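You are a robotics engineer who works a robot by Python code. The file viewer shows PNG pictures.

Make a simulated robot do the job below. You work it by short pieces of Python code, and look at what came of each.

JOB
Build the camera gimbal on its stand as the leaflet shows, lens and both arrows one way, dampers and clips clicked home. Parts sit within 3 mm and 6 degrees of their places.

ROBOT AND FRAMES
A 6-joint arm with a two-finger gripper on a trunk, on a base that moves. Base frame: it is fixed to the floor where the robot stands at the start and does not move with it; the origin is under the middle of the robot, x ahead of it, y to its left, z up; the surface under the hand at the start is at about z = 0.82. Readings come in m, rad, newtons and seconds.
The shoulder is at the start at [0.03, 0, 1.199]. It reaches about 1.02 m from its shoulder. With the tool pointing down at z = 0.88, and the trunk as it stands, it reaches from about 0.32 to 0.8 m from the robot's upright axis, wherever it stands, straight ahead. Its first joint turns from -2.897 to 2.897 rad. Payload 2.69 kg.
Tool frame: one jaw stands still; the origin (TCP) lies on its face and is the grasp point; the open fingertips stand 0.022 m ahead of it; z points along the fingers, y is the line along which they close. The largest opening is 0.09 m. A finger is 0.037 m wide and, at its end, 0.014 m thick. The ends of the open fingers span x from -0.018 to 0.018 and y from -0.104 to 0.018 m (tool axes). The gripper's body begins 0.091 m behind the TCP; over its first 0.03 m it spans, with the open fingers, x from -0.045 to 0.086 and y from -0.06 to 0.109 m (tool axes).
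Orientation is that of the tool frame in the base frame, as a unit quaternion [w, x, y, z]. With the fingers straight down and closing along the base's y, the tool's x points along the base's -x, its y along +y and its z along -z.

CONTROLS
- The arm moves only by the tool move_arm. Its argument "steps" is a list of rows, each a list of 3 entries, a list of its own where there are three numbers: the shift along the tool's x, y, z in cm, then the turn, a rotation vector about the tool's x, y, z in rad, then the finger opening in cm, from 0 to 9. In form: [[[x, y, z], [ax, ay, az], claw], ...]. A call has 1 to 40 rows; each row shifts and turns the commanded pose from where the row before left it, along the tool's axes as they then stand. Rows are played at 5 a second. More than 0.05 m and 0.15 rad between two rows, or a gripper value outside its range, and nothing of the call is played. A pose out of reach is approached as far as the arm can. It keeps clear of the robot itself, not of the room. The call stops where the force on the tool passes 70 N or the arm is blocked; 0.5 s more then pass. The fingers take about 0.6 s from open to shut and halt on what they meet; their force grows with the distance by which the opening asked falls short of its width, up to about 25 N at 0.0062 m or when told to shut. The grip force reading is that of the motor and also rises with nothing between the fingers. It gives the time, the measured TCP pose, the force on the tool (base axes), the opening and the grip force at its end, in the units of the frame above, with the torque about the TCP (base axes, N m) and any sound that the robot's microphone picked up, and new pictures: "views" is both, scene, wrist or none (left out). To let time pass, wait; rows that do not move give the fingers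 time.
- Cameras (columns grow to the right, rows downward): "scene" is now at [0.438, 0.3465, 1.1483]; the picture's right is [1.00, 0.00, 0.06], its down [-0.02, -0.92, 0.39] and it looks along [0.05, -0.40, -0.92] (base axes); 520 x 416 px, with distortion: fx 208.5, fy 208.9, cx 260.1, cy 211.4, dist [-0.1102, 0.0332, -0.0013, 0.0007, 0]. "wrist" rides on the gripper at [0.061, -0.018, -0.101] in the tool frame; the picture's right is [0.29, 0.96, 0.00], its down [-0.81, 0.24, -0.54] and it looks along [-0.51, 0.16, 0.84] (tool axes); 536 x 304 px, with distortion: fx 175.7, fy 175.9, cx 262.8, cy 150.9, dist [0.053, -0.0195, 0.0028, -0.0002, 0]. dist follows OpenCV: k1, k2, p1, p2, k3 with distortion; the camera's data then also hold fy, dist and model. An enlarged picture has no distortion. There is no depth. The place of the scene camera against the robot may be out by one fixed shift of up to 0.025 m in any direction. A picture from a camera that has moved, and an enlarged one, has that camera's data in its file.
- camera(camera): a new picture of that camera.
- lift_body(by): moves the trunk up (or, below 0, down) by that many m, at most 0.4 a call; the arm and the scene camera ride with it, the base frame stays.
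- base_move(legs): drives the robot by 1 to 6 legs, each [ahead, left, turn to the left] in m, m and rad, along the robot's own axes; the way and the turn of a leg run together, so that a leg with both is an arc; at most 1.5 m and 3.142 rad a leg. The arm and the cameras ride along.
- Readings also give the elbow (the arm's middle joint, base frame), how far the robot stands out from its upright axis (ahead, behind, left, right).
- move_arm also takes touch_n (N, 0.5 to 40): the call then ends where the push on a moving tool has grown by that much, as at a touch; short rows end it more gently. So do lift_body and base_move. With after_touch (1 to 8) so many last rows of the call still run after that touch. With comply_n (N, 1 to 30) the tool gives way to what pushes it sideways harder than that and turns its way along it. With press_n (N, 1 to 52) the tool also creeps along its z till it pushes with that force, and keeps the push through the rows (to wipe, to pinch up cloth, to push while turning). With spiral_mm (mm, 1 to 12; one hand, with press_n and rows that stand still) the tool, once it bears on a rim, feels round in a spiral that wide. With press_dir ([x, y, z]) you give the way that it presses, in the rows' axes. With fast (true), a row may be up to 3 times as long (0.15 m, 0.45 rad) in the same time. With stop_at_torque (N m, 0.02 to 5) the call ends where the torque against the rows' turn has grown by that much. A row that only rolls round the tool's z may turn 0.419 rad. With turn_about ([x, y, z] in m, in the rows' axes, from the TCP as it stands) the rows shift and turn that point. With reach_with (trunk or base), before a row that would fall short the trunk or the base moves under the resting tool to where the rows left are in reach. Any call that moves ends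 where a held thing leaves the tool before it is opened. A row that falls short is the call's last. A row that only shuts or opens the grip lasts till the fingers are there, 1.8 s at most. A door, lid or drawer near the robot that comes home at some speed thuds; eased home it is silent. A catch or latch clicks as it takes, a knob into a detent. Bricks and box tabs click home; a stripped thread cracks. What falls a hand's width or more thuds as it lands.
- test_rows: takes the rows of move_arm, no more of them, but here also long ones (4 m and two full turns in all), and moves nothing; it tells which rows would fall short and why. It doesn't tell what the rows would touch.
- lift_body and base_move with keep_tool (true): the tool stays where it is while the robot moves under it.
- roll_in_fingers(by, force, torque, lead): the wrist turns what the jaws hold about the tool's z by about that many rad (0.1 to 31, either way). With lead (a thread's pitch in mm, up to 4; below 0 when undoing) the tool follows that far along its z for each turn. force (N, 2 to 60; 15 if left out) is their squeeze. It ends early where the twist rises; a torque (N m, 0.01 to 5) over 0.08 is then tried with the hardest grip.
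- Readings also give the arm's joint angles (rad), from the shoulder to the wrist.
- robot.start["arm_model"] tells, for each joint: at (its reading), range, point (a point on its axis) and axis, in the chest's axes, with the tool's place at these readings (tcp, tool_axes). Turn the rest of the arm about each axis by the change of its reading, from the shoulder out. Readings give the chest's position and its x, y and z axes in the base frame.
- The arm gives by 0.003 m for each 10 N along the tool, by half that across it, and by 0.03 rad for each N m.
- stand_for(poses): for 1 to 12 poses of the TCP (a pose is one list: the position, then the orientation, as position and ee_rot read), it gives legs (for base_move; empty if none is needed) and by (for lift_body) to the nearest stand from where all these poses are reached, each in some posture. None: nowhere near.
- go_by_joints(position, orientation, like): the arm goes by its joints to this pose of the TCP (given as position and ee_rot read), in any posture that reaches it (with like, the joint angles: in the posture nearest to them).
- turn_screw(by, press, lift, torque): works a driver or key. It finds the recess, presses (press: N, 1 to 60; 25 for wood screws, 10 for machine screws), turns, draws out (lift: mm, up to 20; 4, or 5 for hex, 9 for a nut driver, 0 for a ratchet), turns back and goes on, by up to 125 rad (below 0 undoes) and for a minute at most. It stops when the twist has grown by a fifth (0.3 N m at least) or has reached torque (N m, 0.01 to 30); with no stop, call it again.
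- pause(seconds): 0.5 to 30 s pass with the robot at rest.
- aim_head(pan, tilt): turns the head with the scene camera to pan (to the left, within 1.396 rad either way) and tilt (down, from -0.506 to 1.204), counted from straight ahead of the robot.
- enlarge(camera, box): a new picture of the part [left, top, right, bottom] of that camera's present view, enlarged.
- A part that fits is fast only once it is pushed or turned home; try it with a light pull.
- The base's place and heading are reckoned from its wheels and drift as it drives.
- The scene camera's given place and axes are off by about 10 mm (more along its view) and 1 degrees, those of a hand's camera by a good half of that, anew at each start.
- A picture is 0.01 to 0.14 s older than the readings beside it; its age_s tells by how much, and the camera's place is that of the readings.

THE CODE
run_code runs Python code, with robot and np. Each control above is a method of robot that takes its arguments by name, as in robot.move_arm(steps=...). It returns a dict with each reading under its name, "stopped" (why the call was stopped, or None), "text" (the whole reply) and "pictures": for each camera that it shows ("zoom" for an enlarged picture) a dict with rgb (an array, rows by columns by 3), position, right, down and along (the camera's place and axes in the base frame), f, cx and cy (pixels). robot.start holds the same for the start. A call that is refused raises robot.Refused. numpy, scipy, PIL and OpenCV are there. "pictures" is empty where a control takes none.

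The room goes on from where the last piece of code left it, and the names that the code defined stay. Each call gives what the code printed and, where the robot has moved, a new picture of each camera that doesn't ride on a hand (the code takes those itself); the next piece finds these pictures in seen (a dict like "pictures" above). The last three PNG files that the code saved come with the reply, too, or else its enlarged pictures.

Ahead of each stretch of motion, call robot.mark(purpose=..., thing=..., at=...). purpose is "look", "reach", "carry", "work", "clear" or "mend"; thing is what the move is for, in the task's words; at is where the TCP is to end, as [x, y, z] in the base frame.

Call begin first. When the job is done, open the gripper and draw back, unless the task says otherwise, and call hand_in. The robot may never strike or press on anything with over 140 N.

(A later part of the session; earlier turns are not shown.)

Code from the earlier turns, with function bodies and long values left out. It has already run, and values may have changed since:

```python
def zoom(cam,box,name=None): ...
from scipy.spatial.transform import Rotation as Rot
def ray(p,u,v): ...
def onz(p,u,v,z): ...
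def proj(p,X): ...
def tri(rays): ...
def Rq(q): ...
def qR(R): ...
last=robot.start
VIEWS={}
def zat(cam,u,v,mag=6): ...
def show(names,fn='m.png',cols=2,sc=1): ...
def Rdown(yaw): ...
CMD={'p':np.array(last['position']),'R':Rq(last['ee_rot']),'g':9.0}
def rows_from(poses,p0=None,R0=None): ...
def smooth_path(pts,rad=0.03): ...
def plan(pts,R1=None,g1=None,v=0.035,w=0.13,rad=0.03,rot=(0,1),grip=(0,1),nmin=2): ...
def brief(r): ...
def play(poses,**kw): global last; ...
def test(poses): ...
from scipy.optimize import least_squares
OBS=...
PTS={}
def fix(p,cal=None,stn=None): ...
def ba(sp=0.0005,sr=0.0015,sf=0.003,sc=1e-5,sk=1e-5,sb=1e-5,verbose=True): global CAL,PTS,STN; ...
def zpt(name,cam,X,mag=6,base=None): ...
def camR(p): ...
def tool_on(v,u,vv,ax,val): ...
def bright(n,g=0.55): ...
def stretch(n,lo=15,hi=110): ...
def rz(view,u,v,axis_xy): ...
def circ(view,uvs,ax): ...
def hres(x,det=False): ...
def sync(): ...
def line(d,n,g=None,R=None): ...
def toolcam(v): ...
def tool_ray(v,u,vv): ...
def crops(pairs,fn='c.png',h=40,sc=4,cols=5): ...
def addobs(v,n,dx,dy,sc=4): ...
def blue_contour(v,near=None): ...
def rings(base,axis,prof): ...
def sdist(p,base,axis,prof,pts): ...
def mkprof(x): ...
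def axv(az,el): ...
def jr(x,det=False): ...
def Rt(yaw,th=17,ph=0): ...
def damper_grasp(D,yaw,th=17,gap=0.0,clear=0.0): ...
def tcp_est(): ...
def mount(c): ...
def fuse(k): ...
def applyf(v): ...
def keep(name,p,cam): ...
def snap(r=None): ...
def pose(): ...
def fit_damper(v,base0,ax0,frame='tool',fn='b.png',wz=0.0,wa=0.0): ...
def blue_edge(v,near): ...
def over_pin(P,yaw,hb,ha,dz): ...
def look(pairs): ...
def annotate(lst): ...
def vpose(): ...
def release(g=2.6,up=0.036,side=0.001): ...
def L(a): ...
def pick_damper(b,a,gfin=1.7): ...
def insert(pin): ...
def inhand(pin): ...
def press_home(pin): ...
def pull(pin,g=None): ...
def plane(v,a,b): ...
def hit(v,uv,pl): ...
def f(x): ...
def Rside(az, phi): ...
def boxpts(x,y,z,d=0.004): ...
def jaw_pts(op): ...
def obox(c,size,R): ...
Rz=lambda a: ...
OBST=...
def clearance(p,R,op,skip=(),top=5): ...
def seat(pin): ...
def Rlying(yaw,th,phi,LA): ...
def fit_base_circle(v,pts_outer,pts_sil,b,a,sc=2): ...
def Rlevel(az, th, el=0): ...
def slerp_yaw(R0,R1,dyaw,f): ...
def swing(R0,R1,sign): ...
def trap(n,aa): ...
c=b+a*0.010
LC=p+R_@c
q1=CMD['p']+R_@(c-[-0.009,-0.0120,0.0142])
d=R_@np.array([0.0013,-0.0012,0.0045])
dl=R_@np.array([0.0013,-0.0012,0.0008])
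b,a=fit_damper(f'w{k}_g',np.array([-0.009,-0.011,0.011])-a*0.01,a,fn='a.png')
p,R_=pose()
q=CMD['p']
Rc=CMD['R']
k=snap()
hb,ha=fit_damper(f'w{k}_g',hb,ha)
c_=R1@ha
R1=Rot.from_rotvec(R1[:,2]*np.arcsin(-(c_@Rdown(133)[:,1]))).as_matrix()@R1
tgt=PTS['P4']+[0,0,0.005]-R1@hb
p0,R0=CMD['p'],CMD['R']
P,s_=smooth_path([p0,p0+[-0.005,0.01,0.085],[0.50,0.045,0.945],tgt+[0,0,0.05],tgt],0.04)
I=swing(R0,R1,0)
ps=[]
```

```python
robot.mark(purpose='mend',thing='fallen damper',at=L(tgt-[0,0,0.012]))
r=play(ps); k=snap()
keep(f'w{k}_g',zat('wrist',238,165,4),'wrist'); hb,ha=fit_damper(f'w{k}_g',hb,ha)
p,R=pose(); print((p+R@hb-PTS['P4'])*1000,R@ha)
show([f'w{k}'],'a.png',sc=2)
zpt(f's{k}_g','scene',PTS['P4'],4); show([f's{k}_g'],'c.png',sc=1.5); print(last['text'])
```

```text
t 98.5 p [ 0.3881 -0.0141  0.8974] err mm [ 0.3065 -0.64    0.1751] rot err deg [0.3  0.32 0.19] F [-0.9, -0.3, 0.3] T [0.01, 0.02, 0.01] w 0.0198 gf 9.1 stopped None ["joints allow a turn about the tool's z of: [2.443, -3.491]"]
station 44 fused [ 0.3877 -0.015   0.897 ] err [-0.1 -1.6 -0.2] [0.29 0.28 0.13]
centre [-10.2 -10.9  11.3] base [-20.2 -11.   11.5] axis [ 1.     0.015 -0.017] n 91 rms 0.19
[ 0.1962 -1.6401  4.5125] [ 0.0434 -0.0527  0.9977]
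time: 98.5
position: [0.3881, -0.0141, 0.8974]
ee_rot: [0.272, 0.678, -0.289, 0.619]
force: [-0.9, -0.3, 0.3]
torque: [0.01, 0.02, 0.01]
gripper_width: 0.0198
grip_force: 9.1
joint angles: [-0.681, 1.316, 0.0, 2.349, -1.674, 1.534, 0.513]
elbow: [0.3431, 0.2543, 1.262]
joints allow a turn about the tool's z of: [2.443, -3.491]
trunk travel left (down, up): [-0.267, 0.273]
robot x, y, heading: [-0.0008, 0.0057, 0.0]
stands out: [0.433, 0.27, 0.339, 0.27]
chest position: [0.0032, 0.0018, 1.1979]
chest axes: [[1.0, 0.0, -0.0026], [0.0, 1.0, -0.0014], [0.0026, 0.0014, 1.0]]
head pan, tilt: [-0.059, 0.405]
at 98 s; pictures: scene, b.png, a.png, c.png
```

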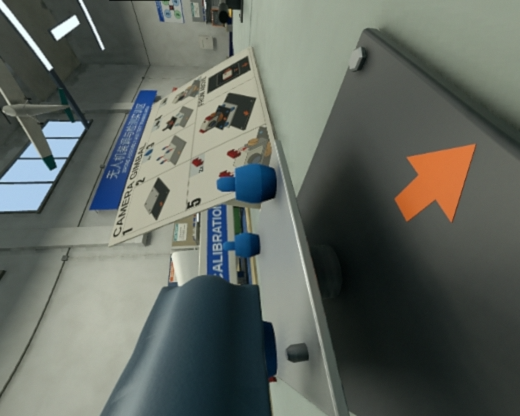

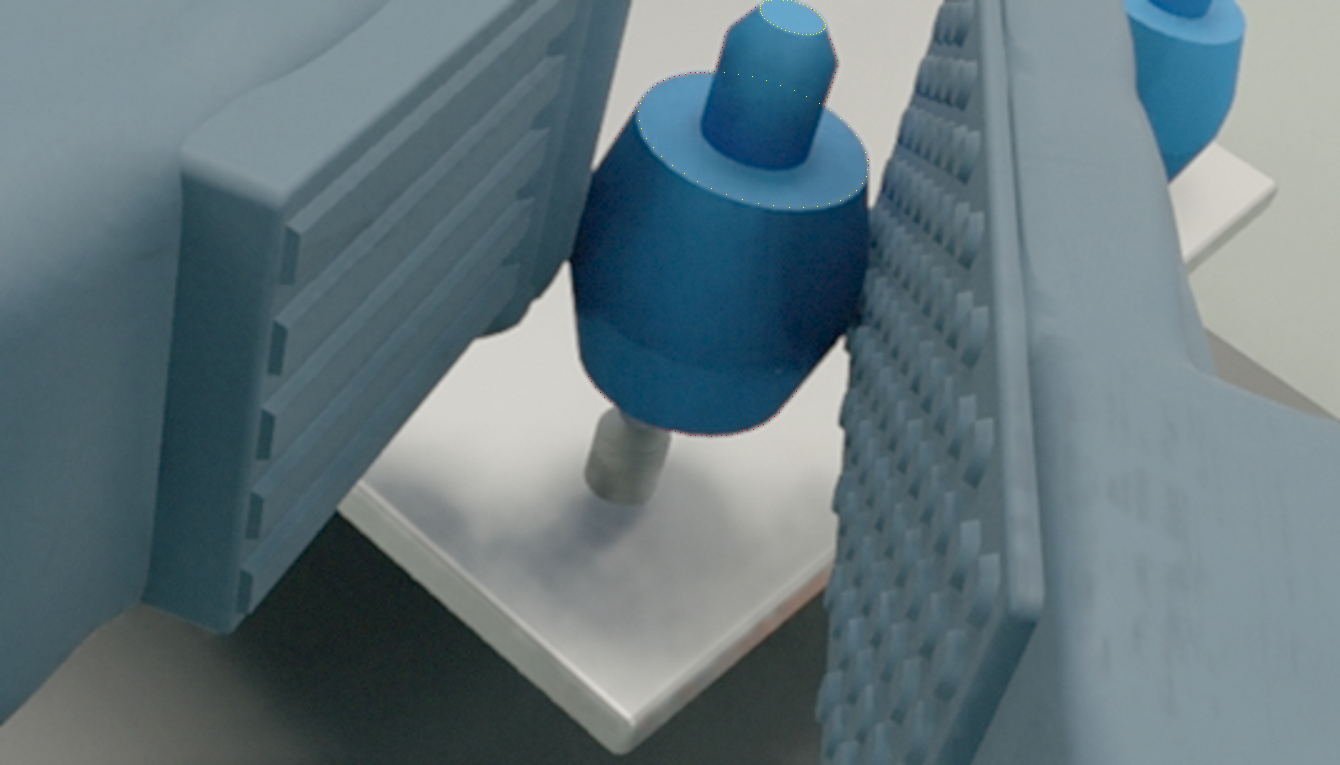

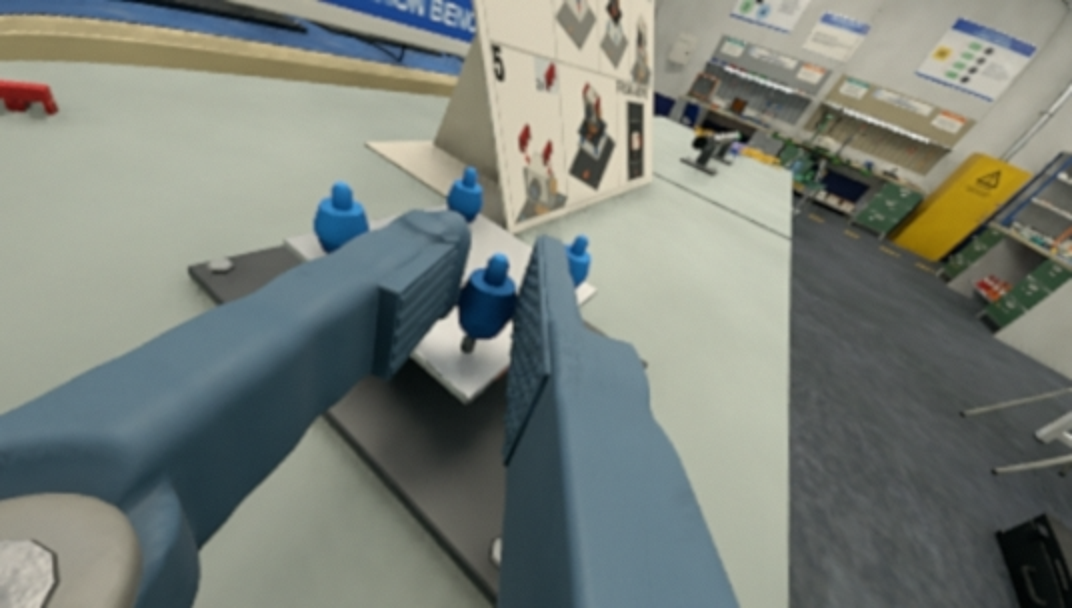

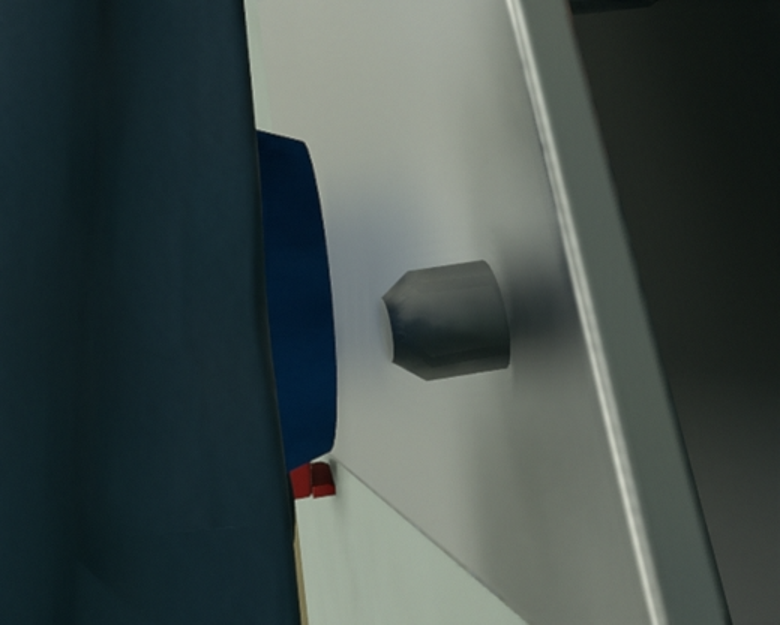

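```python
keep('s44_l1',zat('scene',178,125,3.6),'scene'); keep('s44_l2',zat('scene',226,95,4.2),'scene'); keep('s44_l3',zat('scene',145,195,3.4),'scene')
show([np.rot90(VIEWS[n]['rgb'],-1).copy() for n in ('s44_l3','s44_l1','s44_l2')],'a.png',cols=3,sc=1.3)
OBS['s44_g']=dict(P4=(388/1.5,330/1.5))
look([('s','SA'),('s','SAl'),('s','SAr'),('s','B3'),('w','W4'),('w','W3'),('w','B1')])
p,R=pose(); print('pred base',proj(fix('s44_g'),p+R@hb)*1.5,'pred pin',proj(fix('s44_g'),PTS['P4'])*1.5,'wrist pin base',proj(fix('w44_g'),PTS['P4']-[0,0,0.0069])*2.5)
```

```text
pred base [312.2243 278.9173] pred pin [386.1093 300.0158] wrist pin base [637.2674 474.1308]
at 98 s; pictures: a.png, c.png
```

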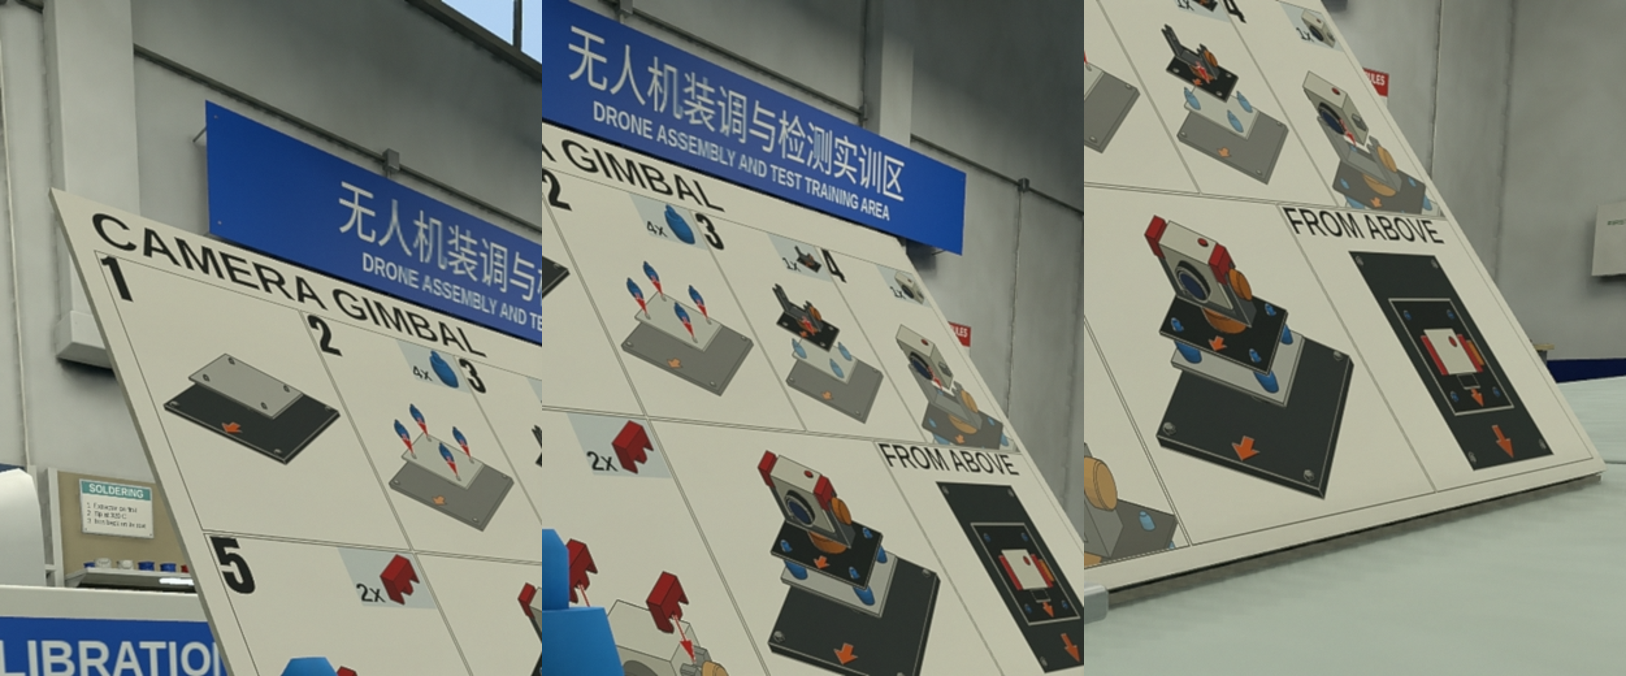

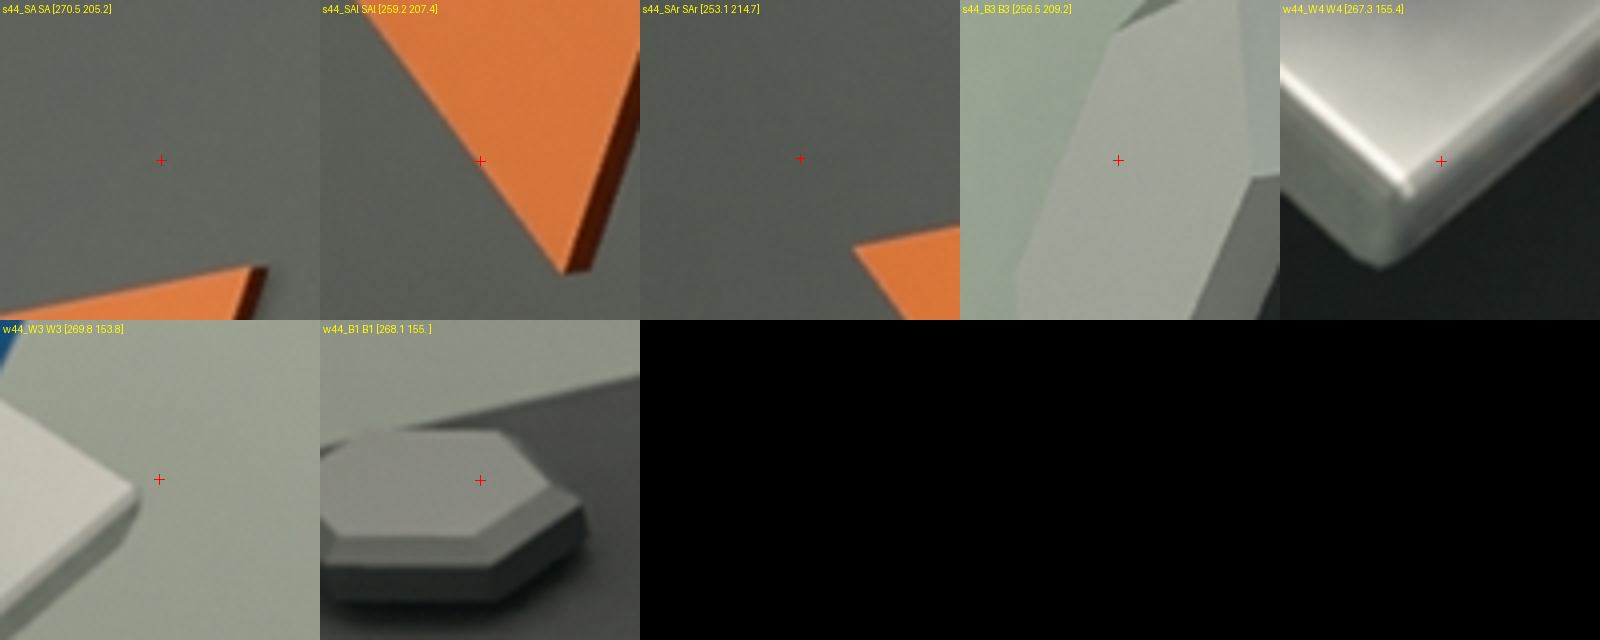

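```python
del OBS['s44_g']
def f(d):
    d=d/1000
    return np.r_[(proj(fix('s44_g'),PTS['P4']+d)*1.5-(np.array([388,330])-[6,17]))/20,(proj(fix('w44_g'),PTS['P4']-[0,0,0.0069]+d)*2.5-[620,480])/13,
      (proj(fix('w44_W4'),PTS['W4']+d)-proj(fix('w44_W4'),PTS['W4'])-np.array([-37,36])/4)/8,(proj(fix('w44_W3'),PTS['W3']+d)-proj(fix('w44_W3'),PTS['W3'])-np.array([-21,11])/4)/6]
s=least_squares(f,np.zeros(3)+.01); print(s.x,s.fun)
dP4=s.x/1000
p,R=pose(); e=p+R@hb-(PTS['P4']+dP4); print(e*1000)
q=CMD['p']-e
robot.mark(purpose='work',thing='damper',at=L(q-[0,0,0.007]))
r=play([(q-[0,0,d/1000],CMD['R'],CMD['g']) for d in (-2.5,-1,0.3)],touch_n=4); k=snap()
keep(f'w{k}_g',zat('wrist',238,160,4),'wrist'); hb2,ha2=fit_damper(f'w{k}_g',hb,ha,wz=2)
p,R=pose(); print((p+R@hb2-PTS['P4']-dP4)*1000,R@ha2)
zpt(f's{k}_g','scene',PTS['P4'],4); show([f's{k}_g'],'c.png',sc=1.5)
```

```text
[ 0.1704  1.158  -0.3225] [ 0.561   0.3793  0.2392  0.0727 -0.0345 -0.4719  0.0902 -0.0762]
[ 0.0258 -2.7981  4.8351]
t 99.5 p [ 0.3883 -0.012   0.8927] err mm [ 0.5323 -1.3381  0.6101] rot err deg [ 0.3   0.32 -0.02] F [-0.6, -0.7, 0.3] T [-0.05, -0.01, 0.0] w 0.0198 gf 9.0 stopped None ["joints allow a turn about the tool's z of: [2.443, -3.491]"]
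station 45 fused [ 0.3878 -0.0116  0.8931] err [ 0. -1.  1.] [0.26 0.25 0.07]
centre [-10.2 -10.8  11.3] base [-20.2 -10.9  11.5] axis [ 1.     0.012 -0.022] n 96 rms 0.29
[0.0554 0.4691 0.9785] [ 0.0425 -0.0465  0.998 ]
at 100 s; pictures: scene, b.png, c.png
```

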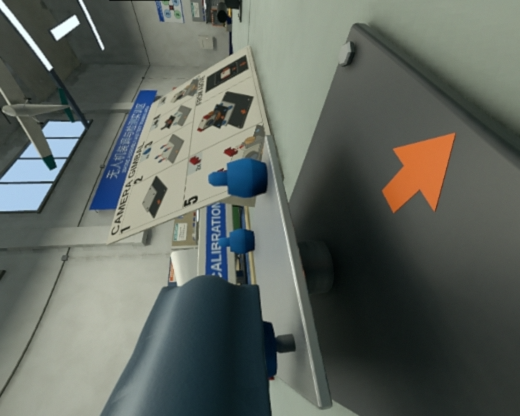

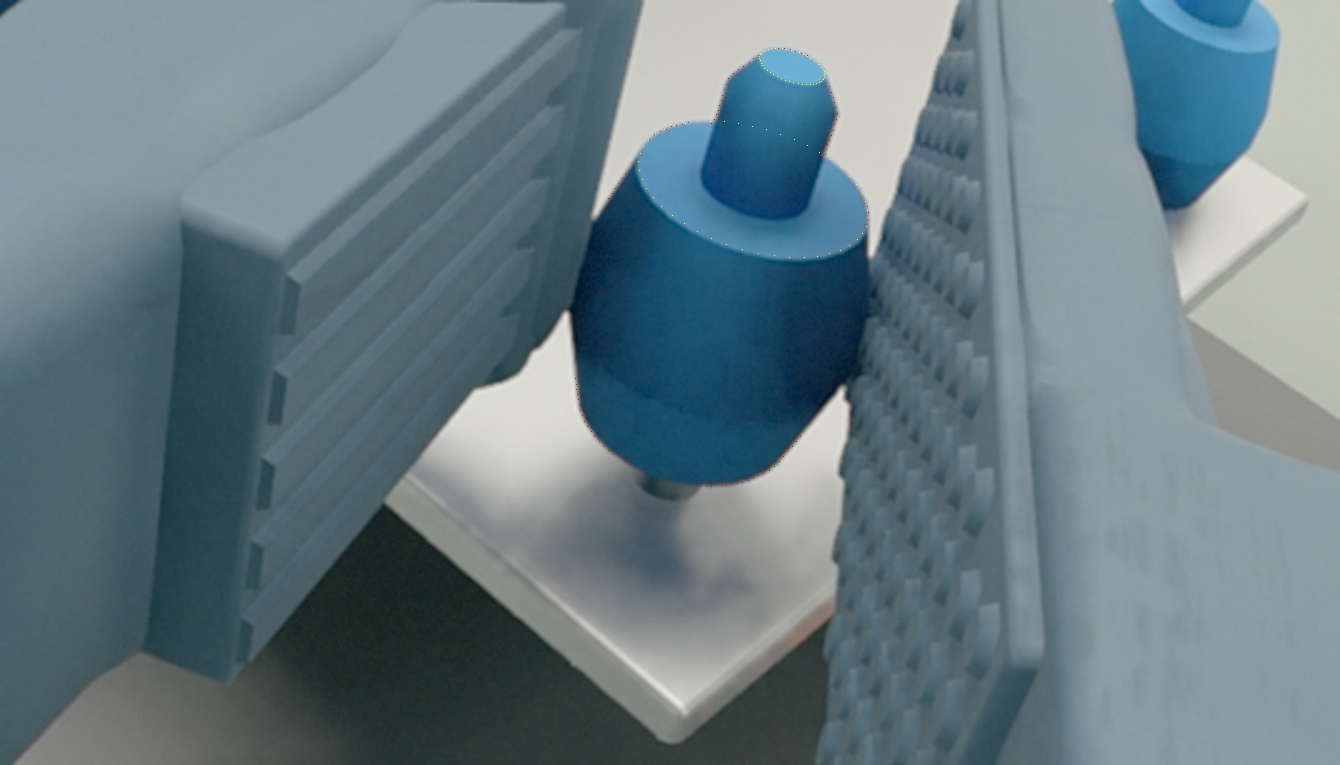

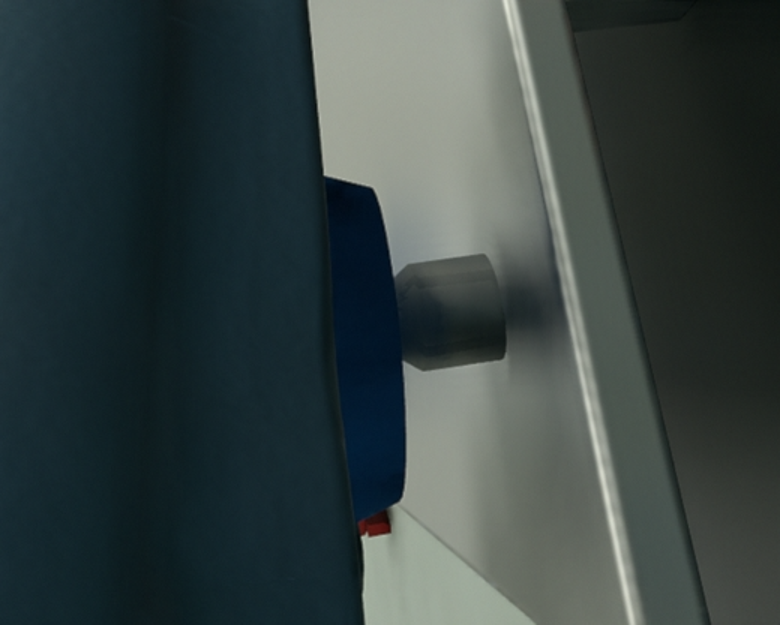

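```python
B=p+R@hb2; off=np.array([387.5,344])-proj(fix('s45_g'),B)*1.5
def f(d):
    d=d/1000
    return np.r_[(proj(fix('s45_g'),B+d)*1.5+off-[387,321])/20,(proj(fix('w45_g'),B-[0,0,0.0069]+d)*2.5-[668,476])/13]
s=least_squares(f,np.zeros(3)+.01); print('pin tip from socket',s.x,s.fun)
d=s.x/1000; q=CMD['p']+d*[0.8,0.8,1]
r=play([(q-[0,0,z/1000],CMD['R'],CMD['g']) for z in (0.6,1.8,3,4.2,5.4,6.4,7.2)],touch_n=5); k=snap()
keep(f'w{k}_g',zat('wrist',238,160,4),'wrist'); hb2,ha2=fit_damper(f'w{k}_g',hb,ha,wz=2)
p,R=pose(); print((p+R@hb2-PTS['P4']-dP4)*1000,R@ha2)
zpt(f's{k}_g','scene',PTS['P4'],4); show([f's{k}_g'],'c.png',sc=1.5)
```

```text
pin tip from socket [ 0.3772 -0.8612 -0.5893] [ 0.3441  0.2162  0.1747 -0.2928]
t 101.7 p [ 0.3882 -0.0128  0.8853] err mm [0. 0. 0.] rot err deg [0.27 0.24 0.16] F [-0.1, -1.1, 0.5] T [-0.05, -0.04, -0.06] w 0.0198 gf 9.2 stopped stopped in row 7: the force on the tool changed by as much as was asked; the commanded pose now lies on the row's line, as far along as the tool got ["joints allow a turn about the tool's z of: [2.443, -3.491]", 'heard: snap', "stopped in row 7: the force on the tool changed by as much as was asked; the commanded pose now lies on the row's line, as far along as the tool got"]
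station 46 fused [ 0.3878 -0.0118  0.8856] err [-0.4  1.   0.3] [0.23 0.23 0.08]
centre [-10.3 -10.9  11.3] base [-20.3 -11.   12. ] axis [ 0.998  0.017 -0.063] n 31 rms 0.08
[ 0.4814  0.0614 -6.6821] [ 0.0102 -0.0193  0.9998]
at 102 s; pictures: scene, b.png, c.png
```

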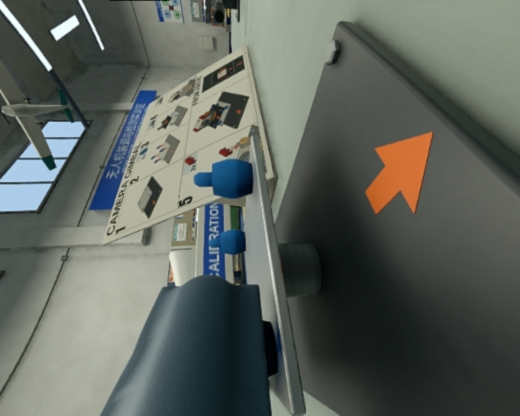

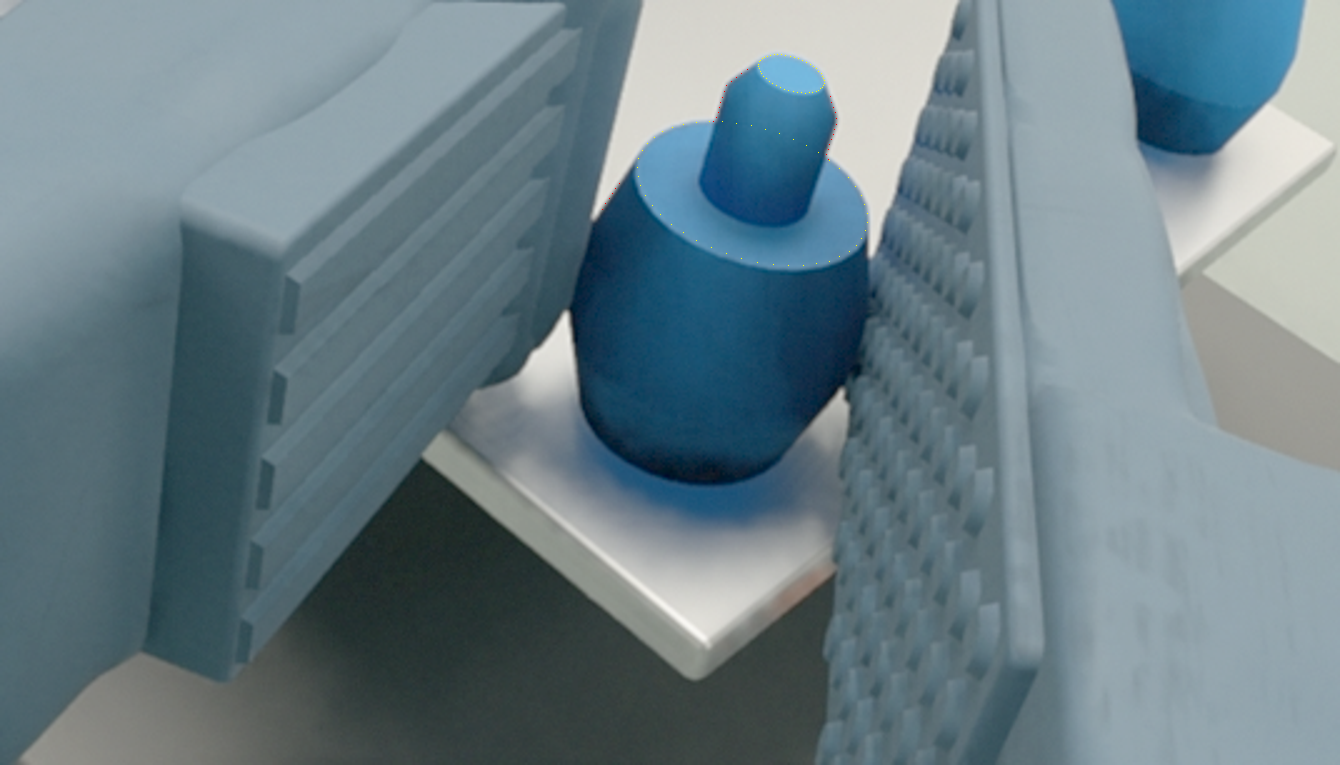

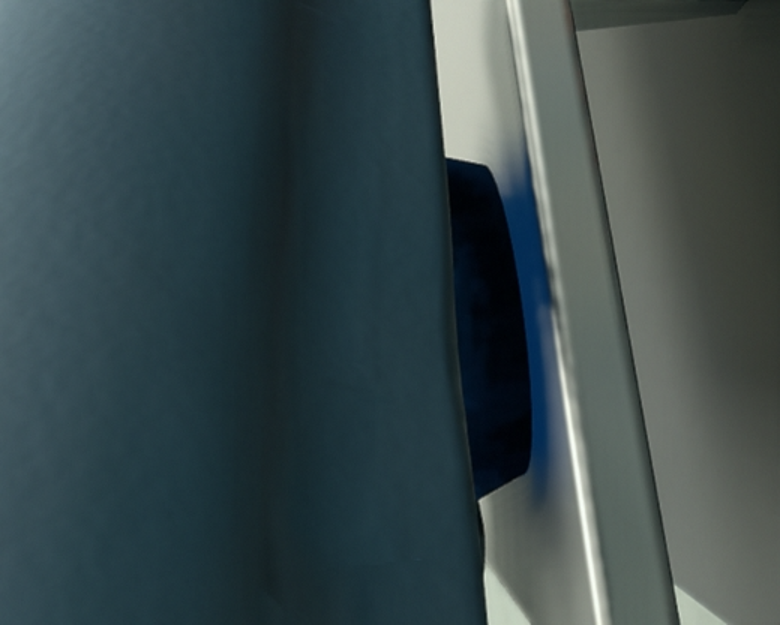

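```python
q=CMD['p']; r=play([(q+[0,0,z/1000],CMD['R'],CMD['g']) for z in (0.6,1.1,1.1,1.1)]); k=snap()
show([bright('s0_yoke',0.8)],'a.png',sc=2.5); show([bright('w7_y',0.6),bright('w26_yoke',0.6)],'b.png',sc=2.5,cols=1); show([bright('w2_plate',0.6),bright('w1_plate',0.6)],'c.png',sc=2.5,cols=1)
```

```text
t 102.5 p [ 0.3883 -0.0128  0.8853] err mm [ 0.1  0.  -1.1] rot err deg [0.37 0.46 0.2 ] F [-3.1, 1.0, -2.7] T [0.0, 0.04, 0.03] w 0.0198 gf 9.4 stopped None ['mean force: [-3.7, 1.32, -4.0]', "joints allow a turn about the tool's z of: [2.443, -3.491]"]
station 47 fused [ 0.388  -0.012   0.8854] err [-0.2  0.8 -1. ] [0.36 0.41 0.14]
at 103 s; pictures: scene, a.png, b.png, c.png
```

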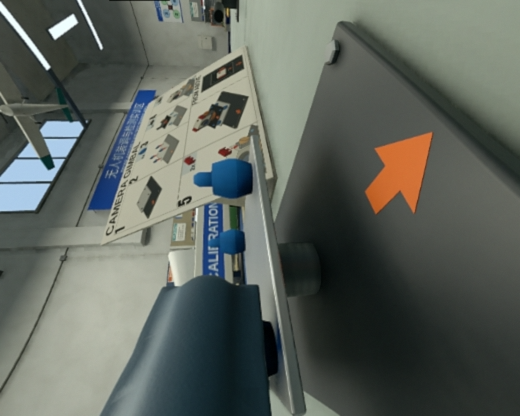

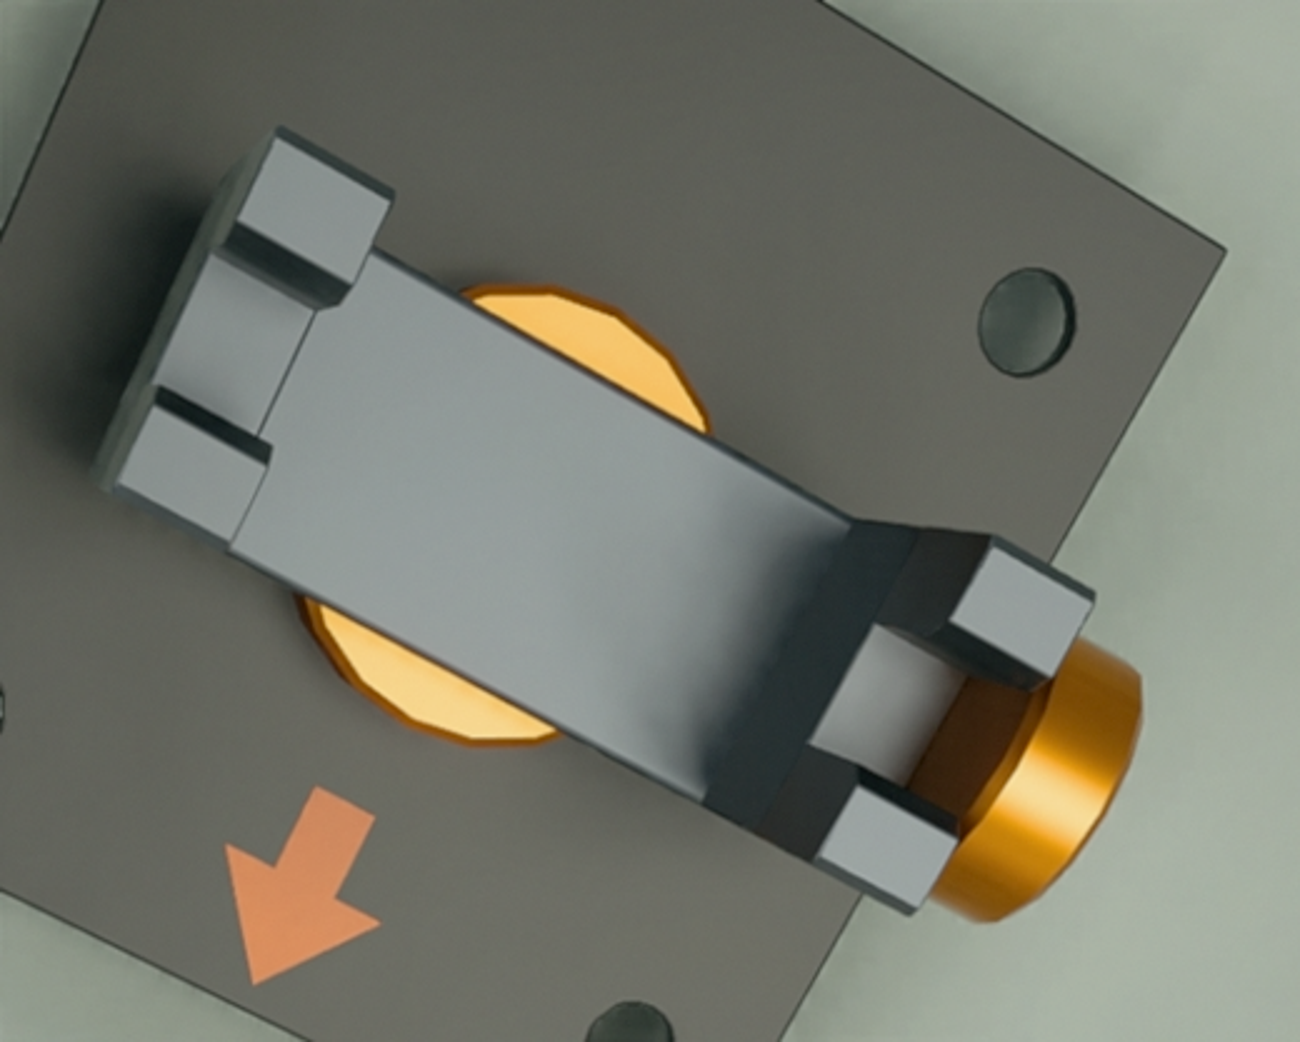

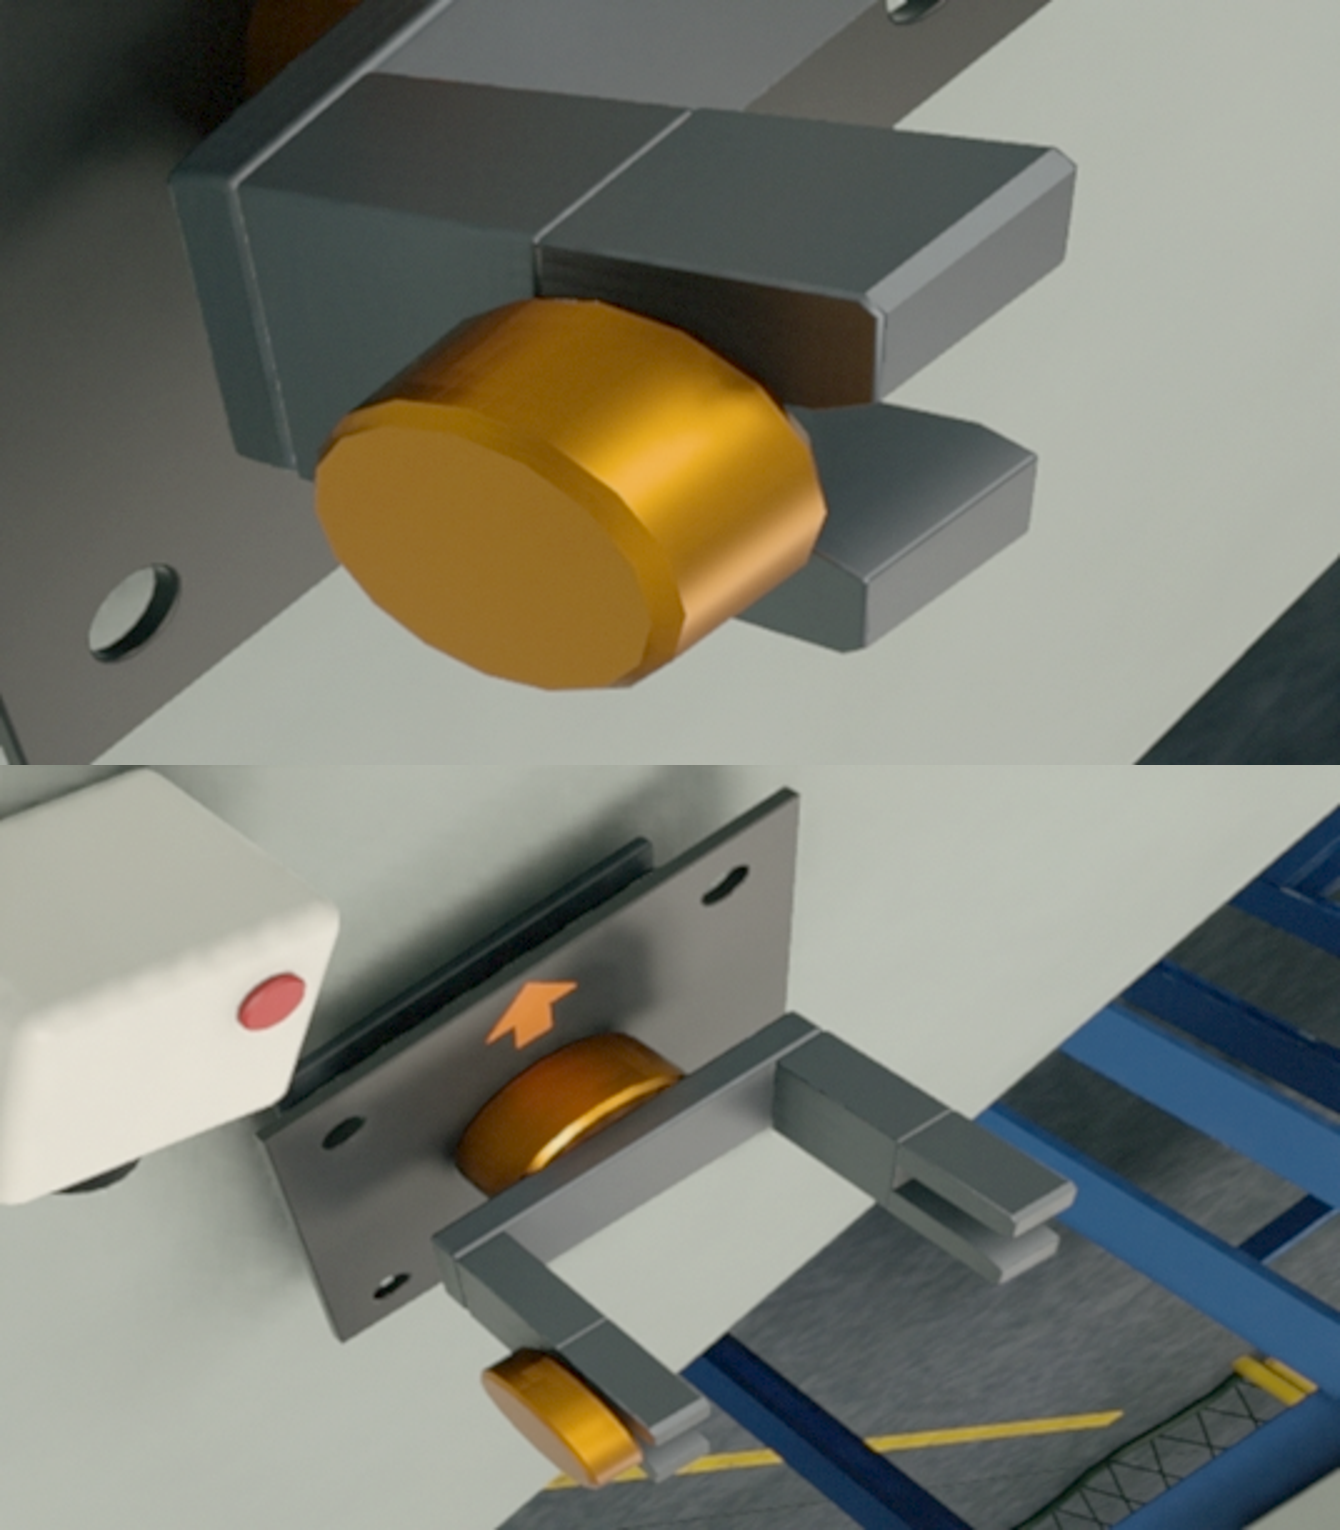

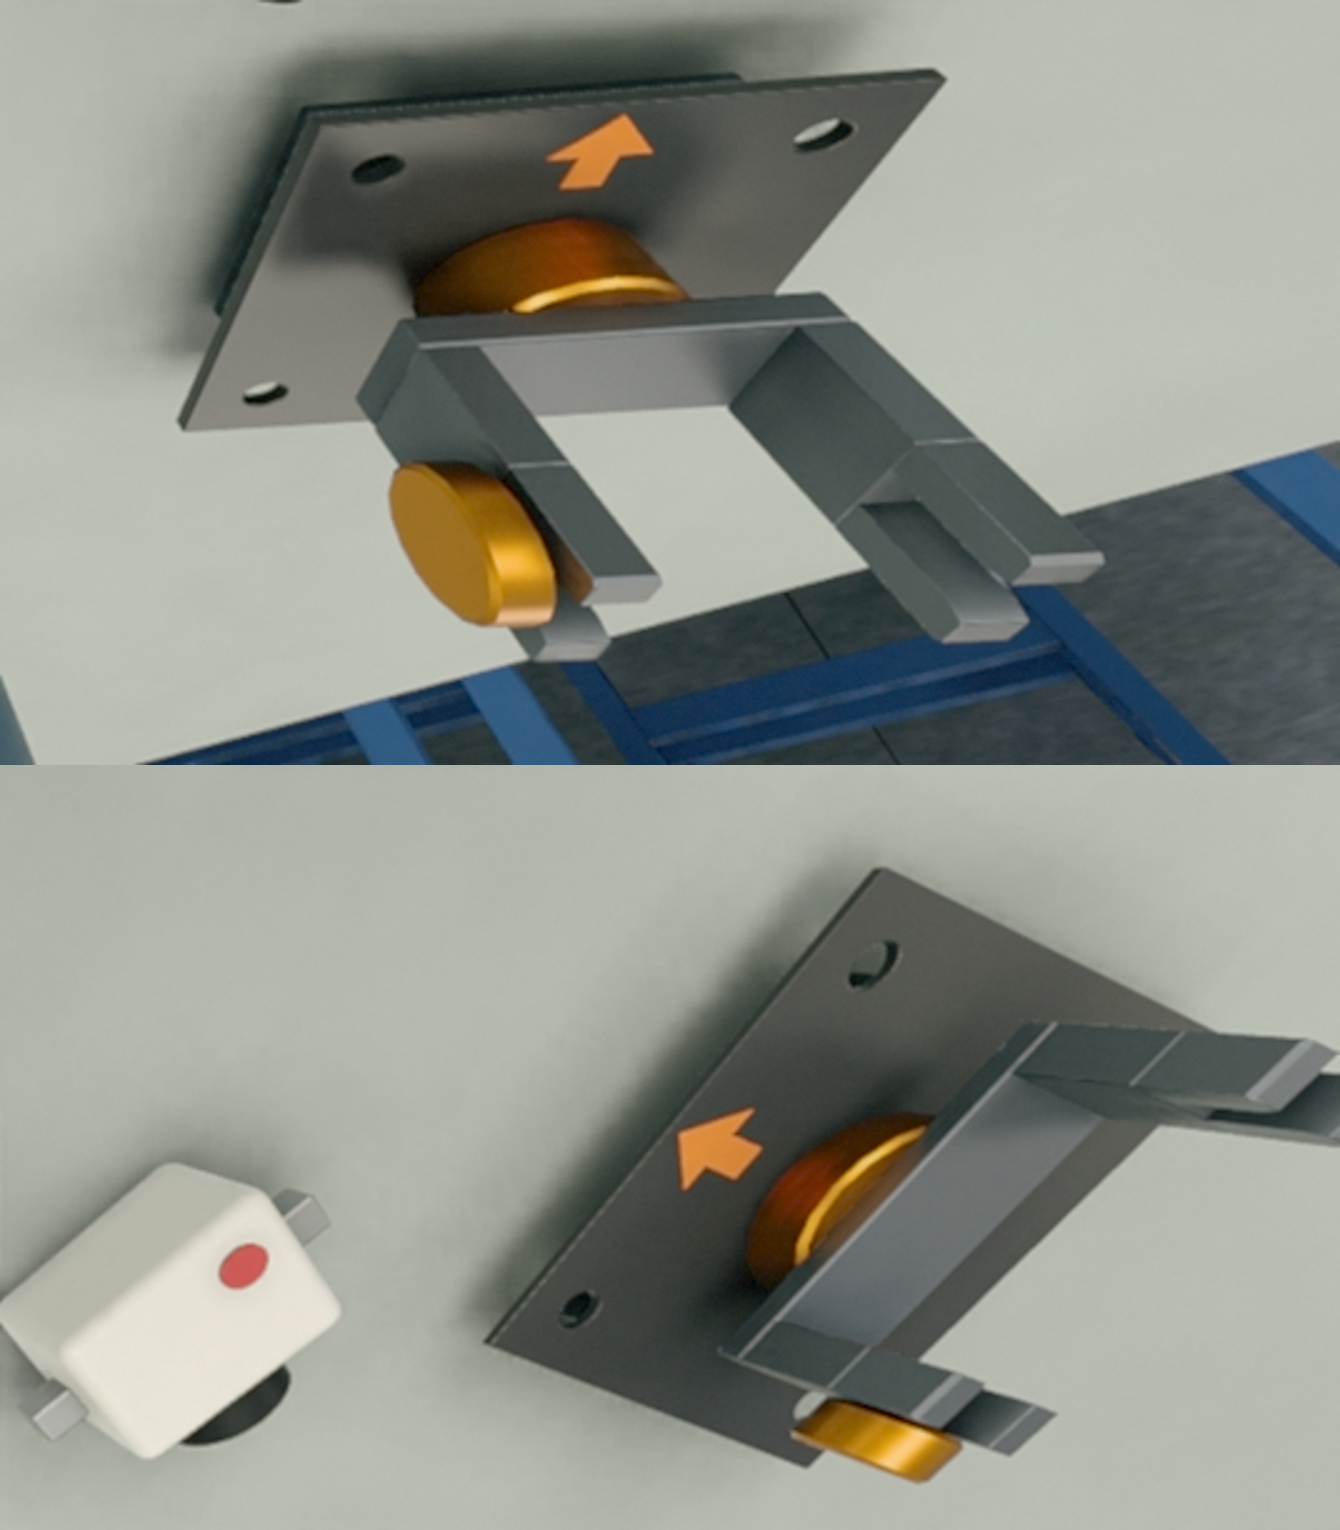

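```python
GC=np.mean([PTS[n] for n in ('Ha','Hb','Hc','Hd')],0); fr=(PTS['Ha']+PTS['Hb']-PTS['Hc']-PTS['Hd']); lf=(PTS['Hb']+PTS['Hd']-PTS['Ha']-PTS['Hc'])
GYAW=(np.degrees(np.arctan2(fr[1],fr[0]))+np.degrees(np.arctan2(lf[1],lf[0]))-90)/2; RG=Rz(GYAW); print(GC,GYAW)
def T3(*obs,sc=2.5):
    X,e=tri([ray(fix(v),u/sc,w/sc) for v,u,w in obs]); return X,np.round(np.max(e)*1000,1)
for n,o in dict(
 top_front_out=[('s0_yoke',919,906),('w7_y',884,318),('w2_plate',596,588)],
 top_front_in=[('s0_yoke',820,854),('w7_y',1075,166),('w2_plate',661,583)],
 top_front_slot_out=[('s0_yoke',957,839),('w7_y',880,402)],
 top_back_slot_out=[('s0_yoke',1052,676),('w7_y',866,581)],
 top_back_out=[('s0_yoke',1093,602),('w7_y',865,645)],
 top_back_in=[('s0_yoke',993,547),('w7_y',1029,530)],
 slotfloor_front_in=[('s0_yoke',755,829),('w7_y',692,110),('w2_plate',569,464)],
 bar_front_in=[('s0_yoke',704,797),('w7_y',372,71),('w2_plate',480,344)],
 bar_bottom_front_out=[('w7_y',171,180),('w2_plate',403,320),('w26_yoke',433,1240-765)],
 R_top_front_in=[('s0_yoke',229,540),('w2_plate',1033,564),('w26_yoke',1017,1225-765)],
 R_top_front_out=[('s0_yoke',118,483),('w2_plate',1103,560),('w26_yoke',1076,1190-765)],
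 R_bar_front_in=[('w2_plate',798,327),('w26_yoke',777,1060-765),('w1_plate',1015,1073-765),('w24_plate',783,452)],
 R_bar_back_in=[('w2_plate',729,406),('w26_yoke',773,1127-765),('w1_plate',1100,1117-765)],
 ).items():
    X,e=T3(*o); print(n,(RG.T@(X-GC)*1000).round(1),e)
for n,uv,z in [('slot',(808,742),0.040),('slot',(876,625),0.040),('motor',(553,286),0.0115),('motor',(480,746),0.0115),('motor',(700,400),0.0115),('motor',(300,610),0.0115),('hole',(978,322),0),('hole',(1077,322),0),('knob',(1143,700),0.044),('knob',(990,922),0.044)]:
    print(n,(RG.T@(onz(fix('s0_yoke'),uv[0]/2.5,uv[1]/2.5,GC[2]+z)-GC)*1000).round(1))
show([bright('s0_cam',1.3)],'a.png',sc=2.5); show([bright('w0_cam',1.3),bright('w1_cam',1.3)],'b.png',sc=2.5,cols=1); show([bright('w2_cam',1.3),bright('w26_cam',1.3)],'c.png',sc=2.5,cols=1)
```

```text
[0.4828 0.3412 0.8377] -115.8245611920796
top_front_out [12.8 36.4 59.2] 0.2
top_front_in [12.9 26.8 59.1] 0.1
top_front_slot_out [ 6.9 36.4 59.1] 0.0
top_back_slot_out [-7.1 36.5 59. ] 0.0
top_back_out [-13.1  36.3  58.9] 0.1
top_back_in [-13.   26.9  59.1] 0.1
slotfloor_front_in [13.4 26.7 40.9] 0.5
bar_front_in [13.4 26.6 20.4] 0.3
bar_bottom_front_out [14.2 37.  15.7] 0.4
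R_top_front_in [ 12.8 -26.4  59.3] 0.5
R_top_front_out [ 13.  -35.9  59.3] 0.4
R_bar_front_in [ 13.6 -26.3  20.9] 0.4
R_bar_back_in [-12.2 -25.9  21. ] 0.2
slot [ 5.3 27.1 40. ]
slot [-5.5 27.4 40. ]
motor [-19.   -5.7  11.5]
motor [18.5  7.5 11.5]
motor [-16.9  11.   11.5]
motor [ 15.3 -13.5  11.5]
hole [-35.8  33.9   0. ]
hole [-40.1  42.4   0. ]
knob [-10.2  50.1  44. ]
knob [11.2 48.3 44. ]
at 103 s; pictures: a.png, b.png, c.png
```

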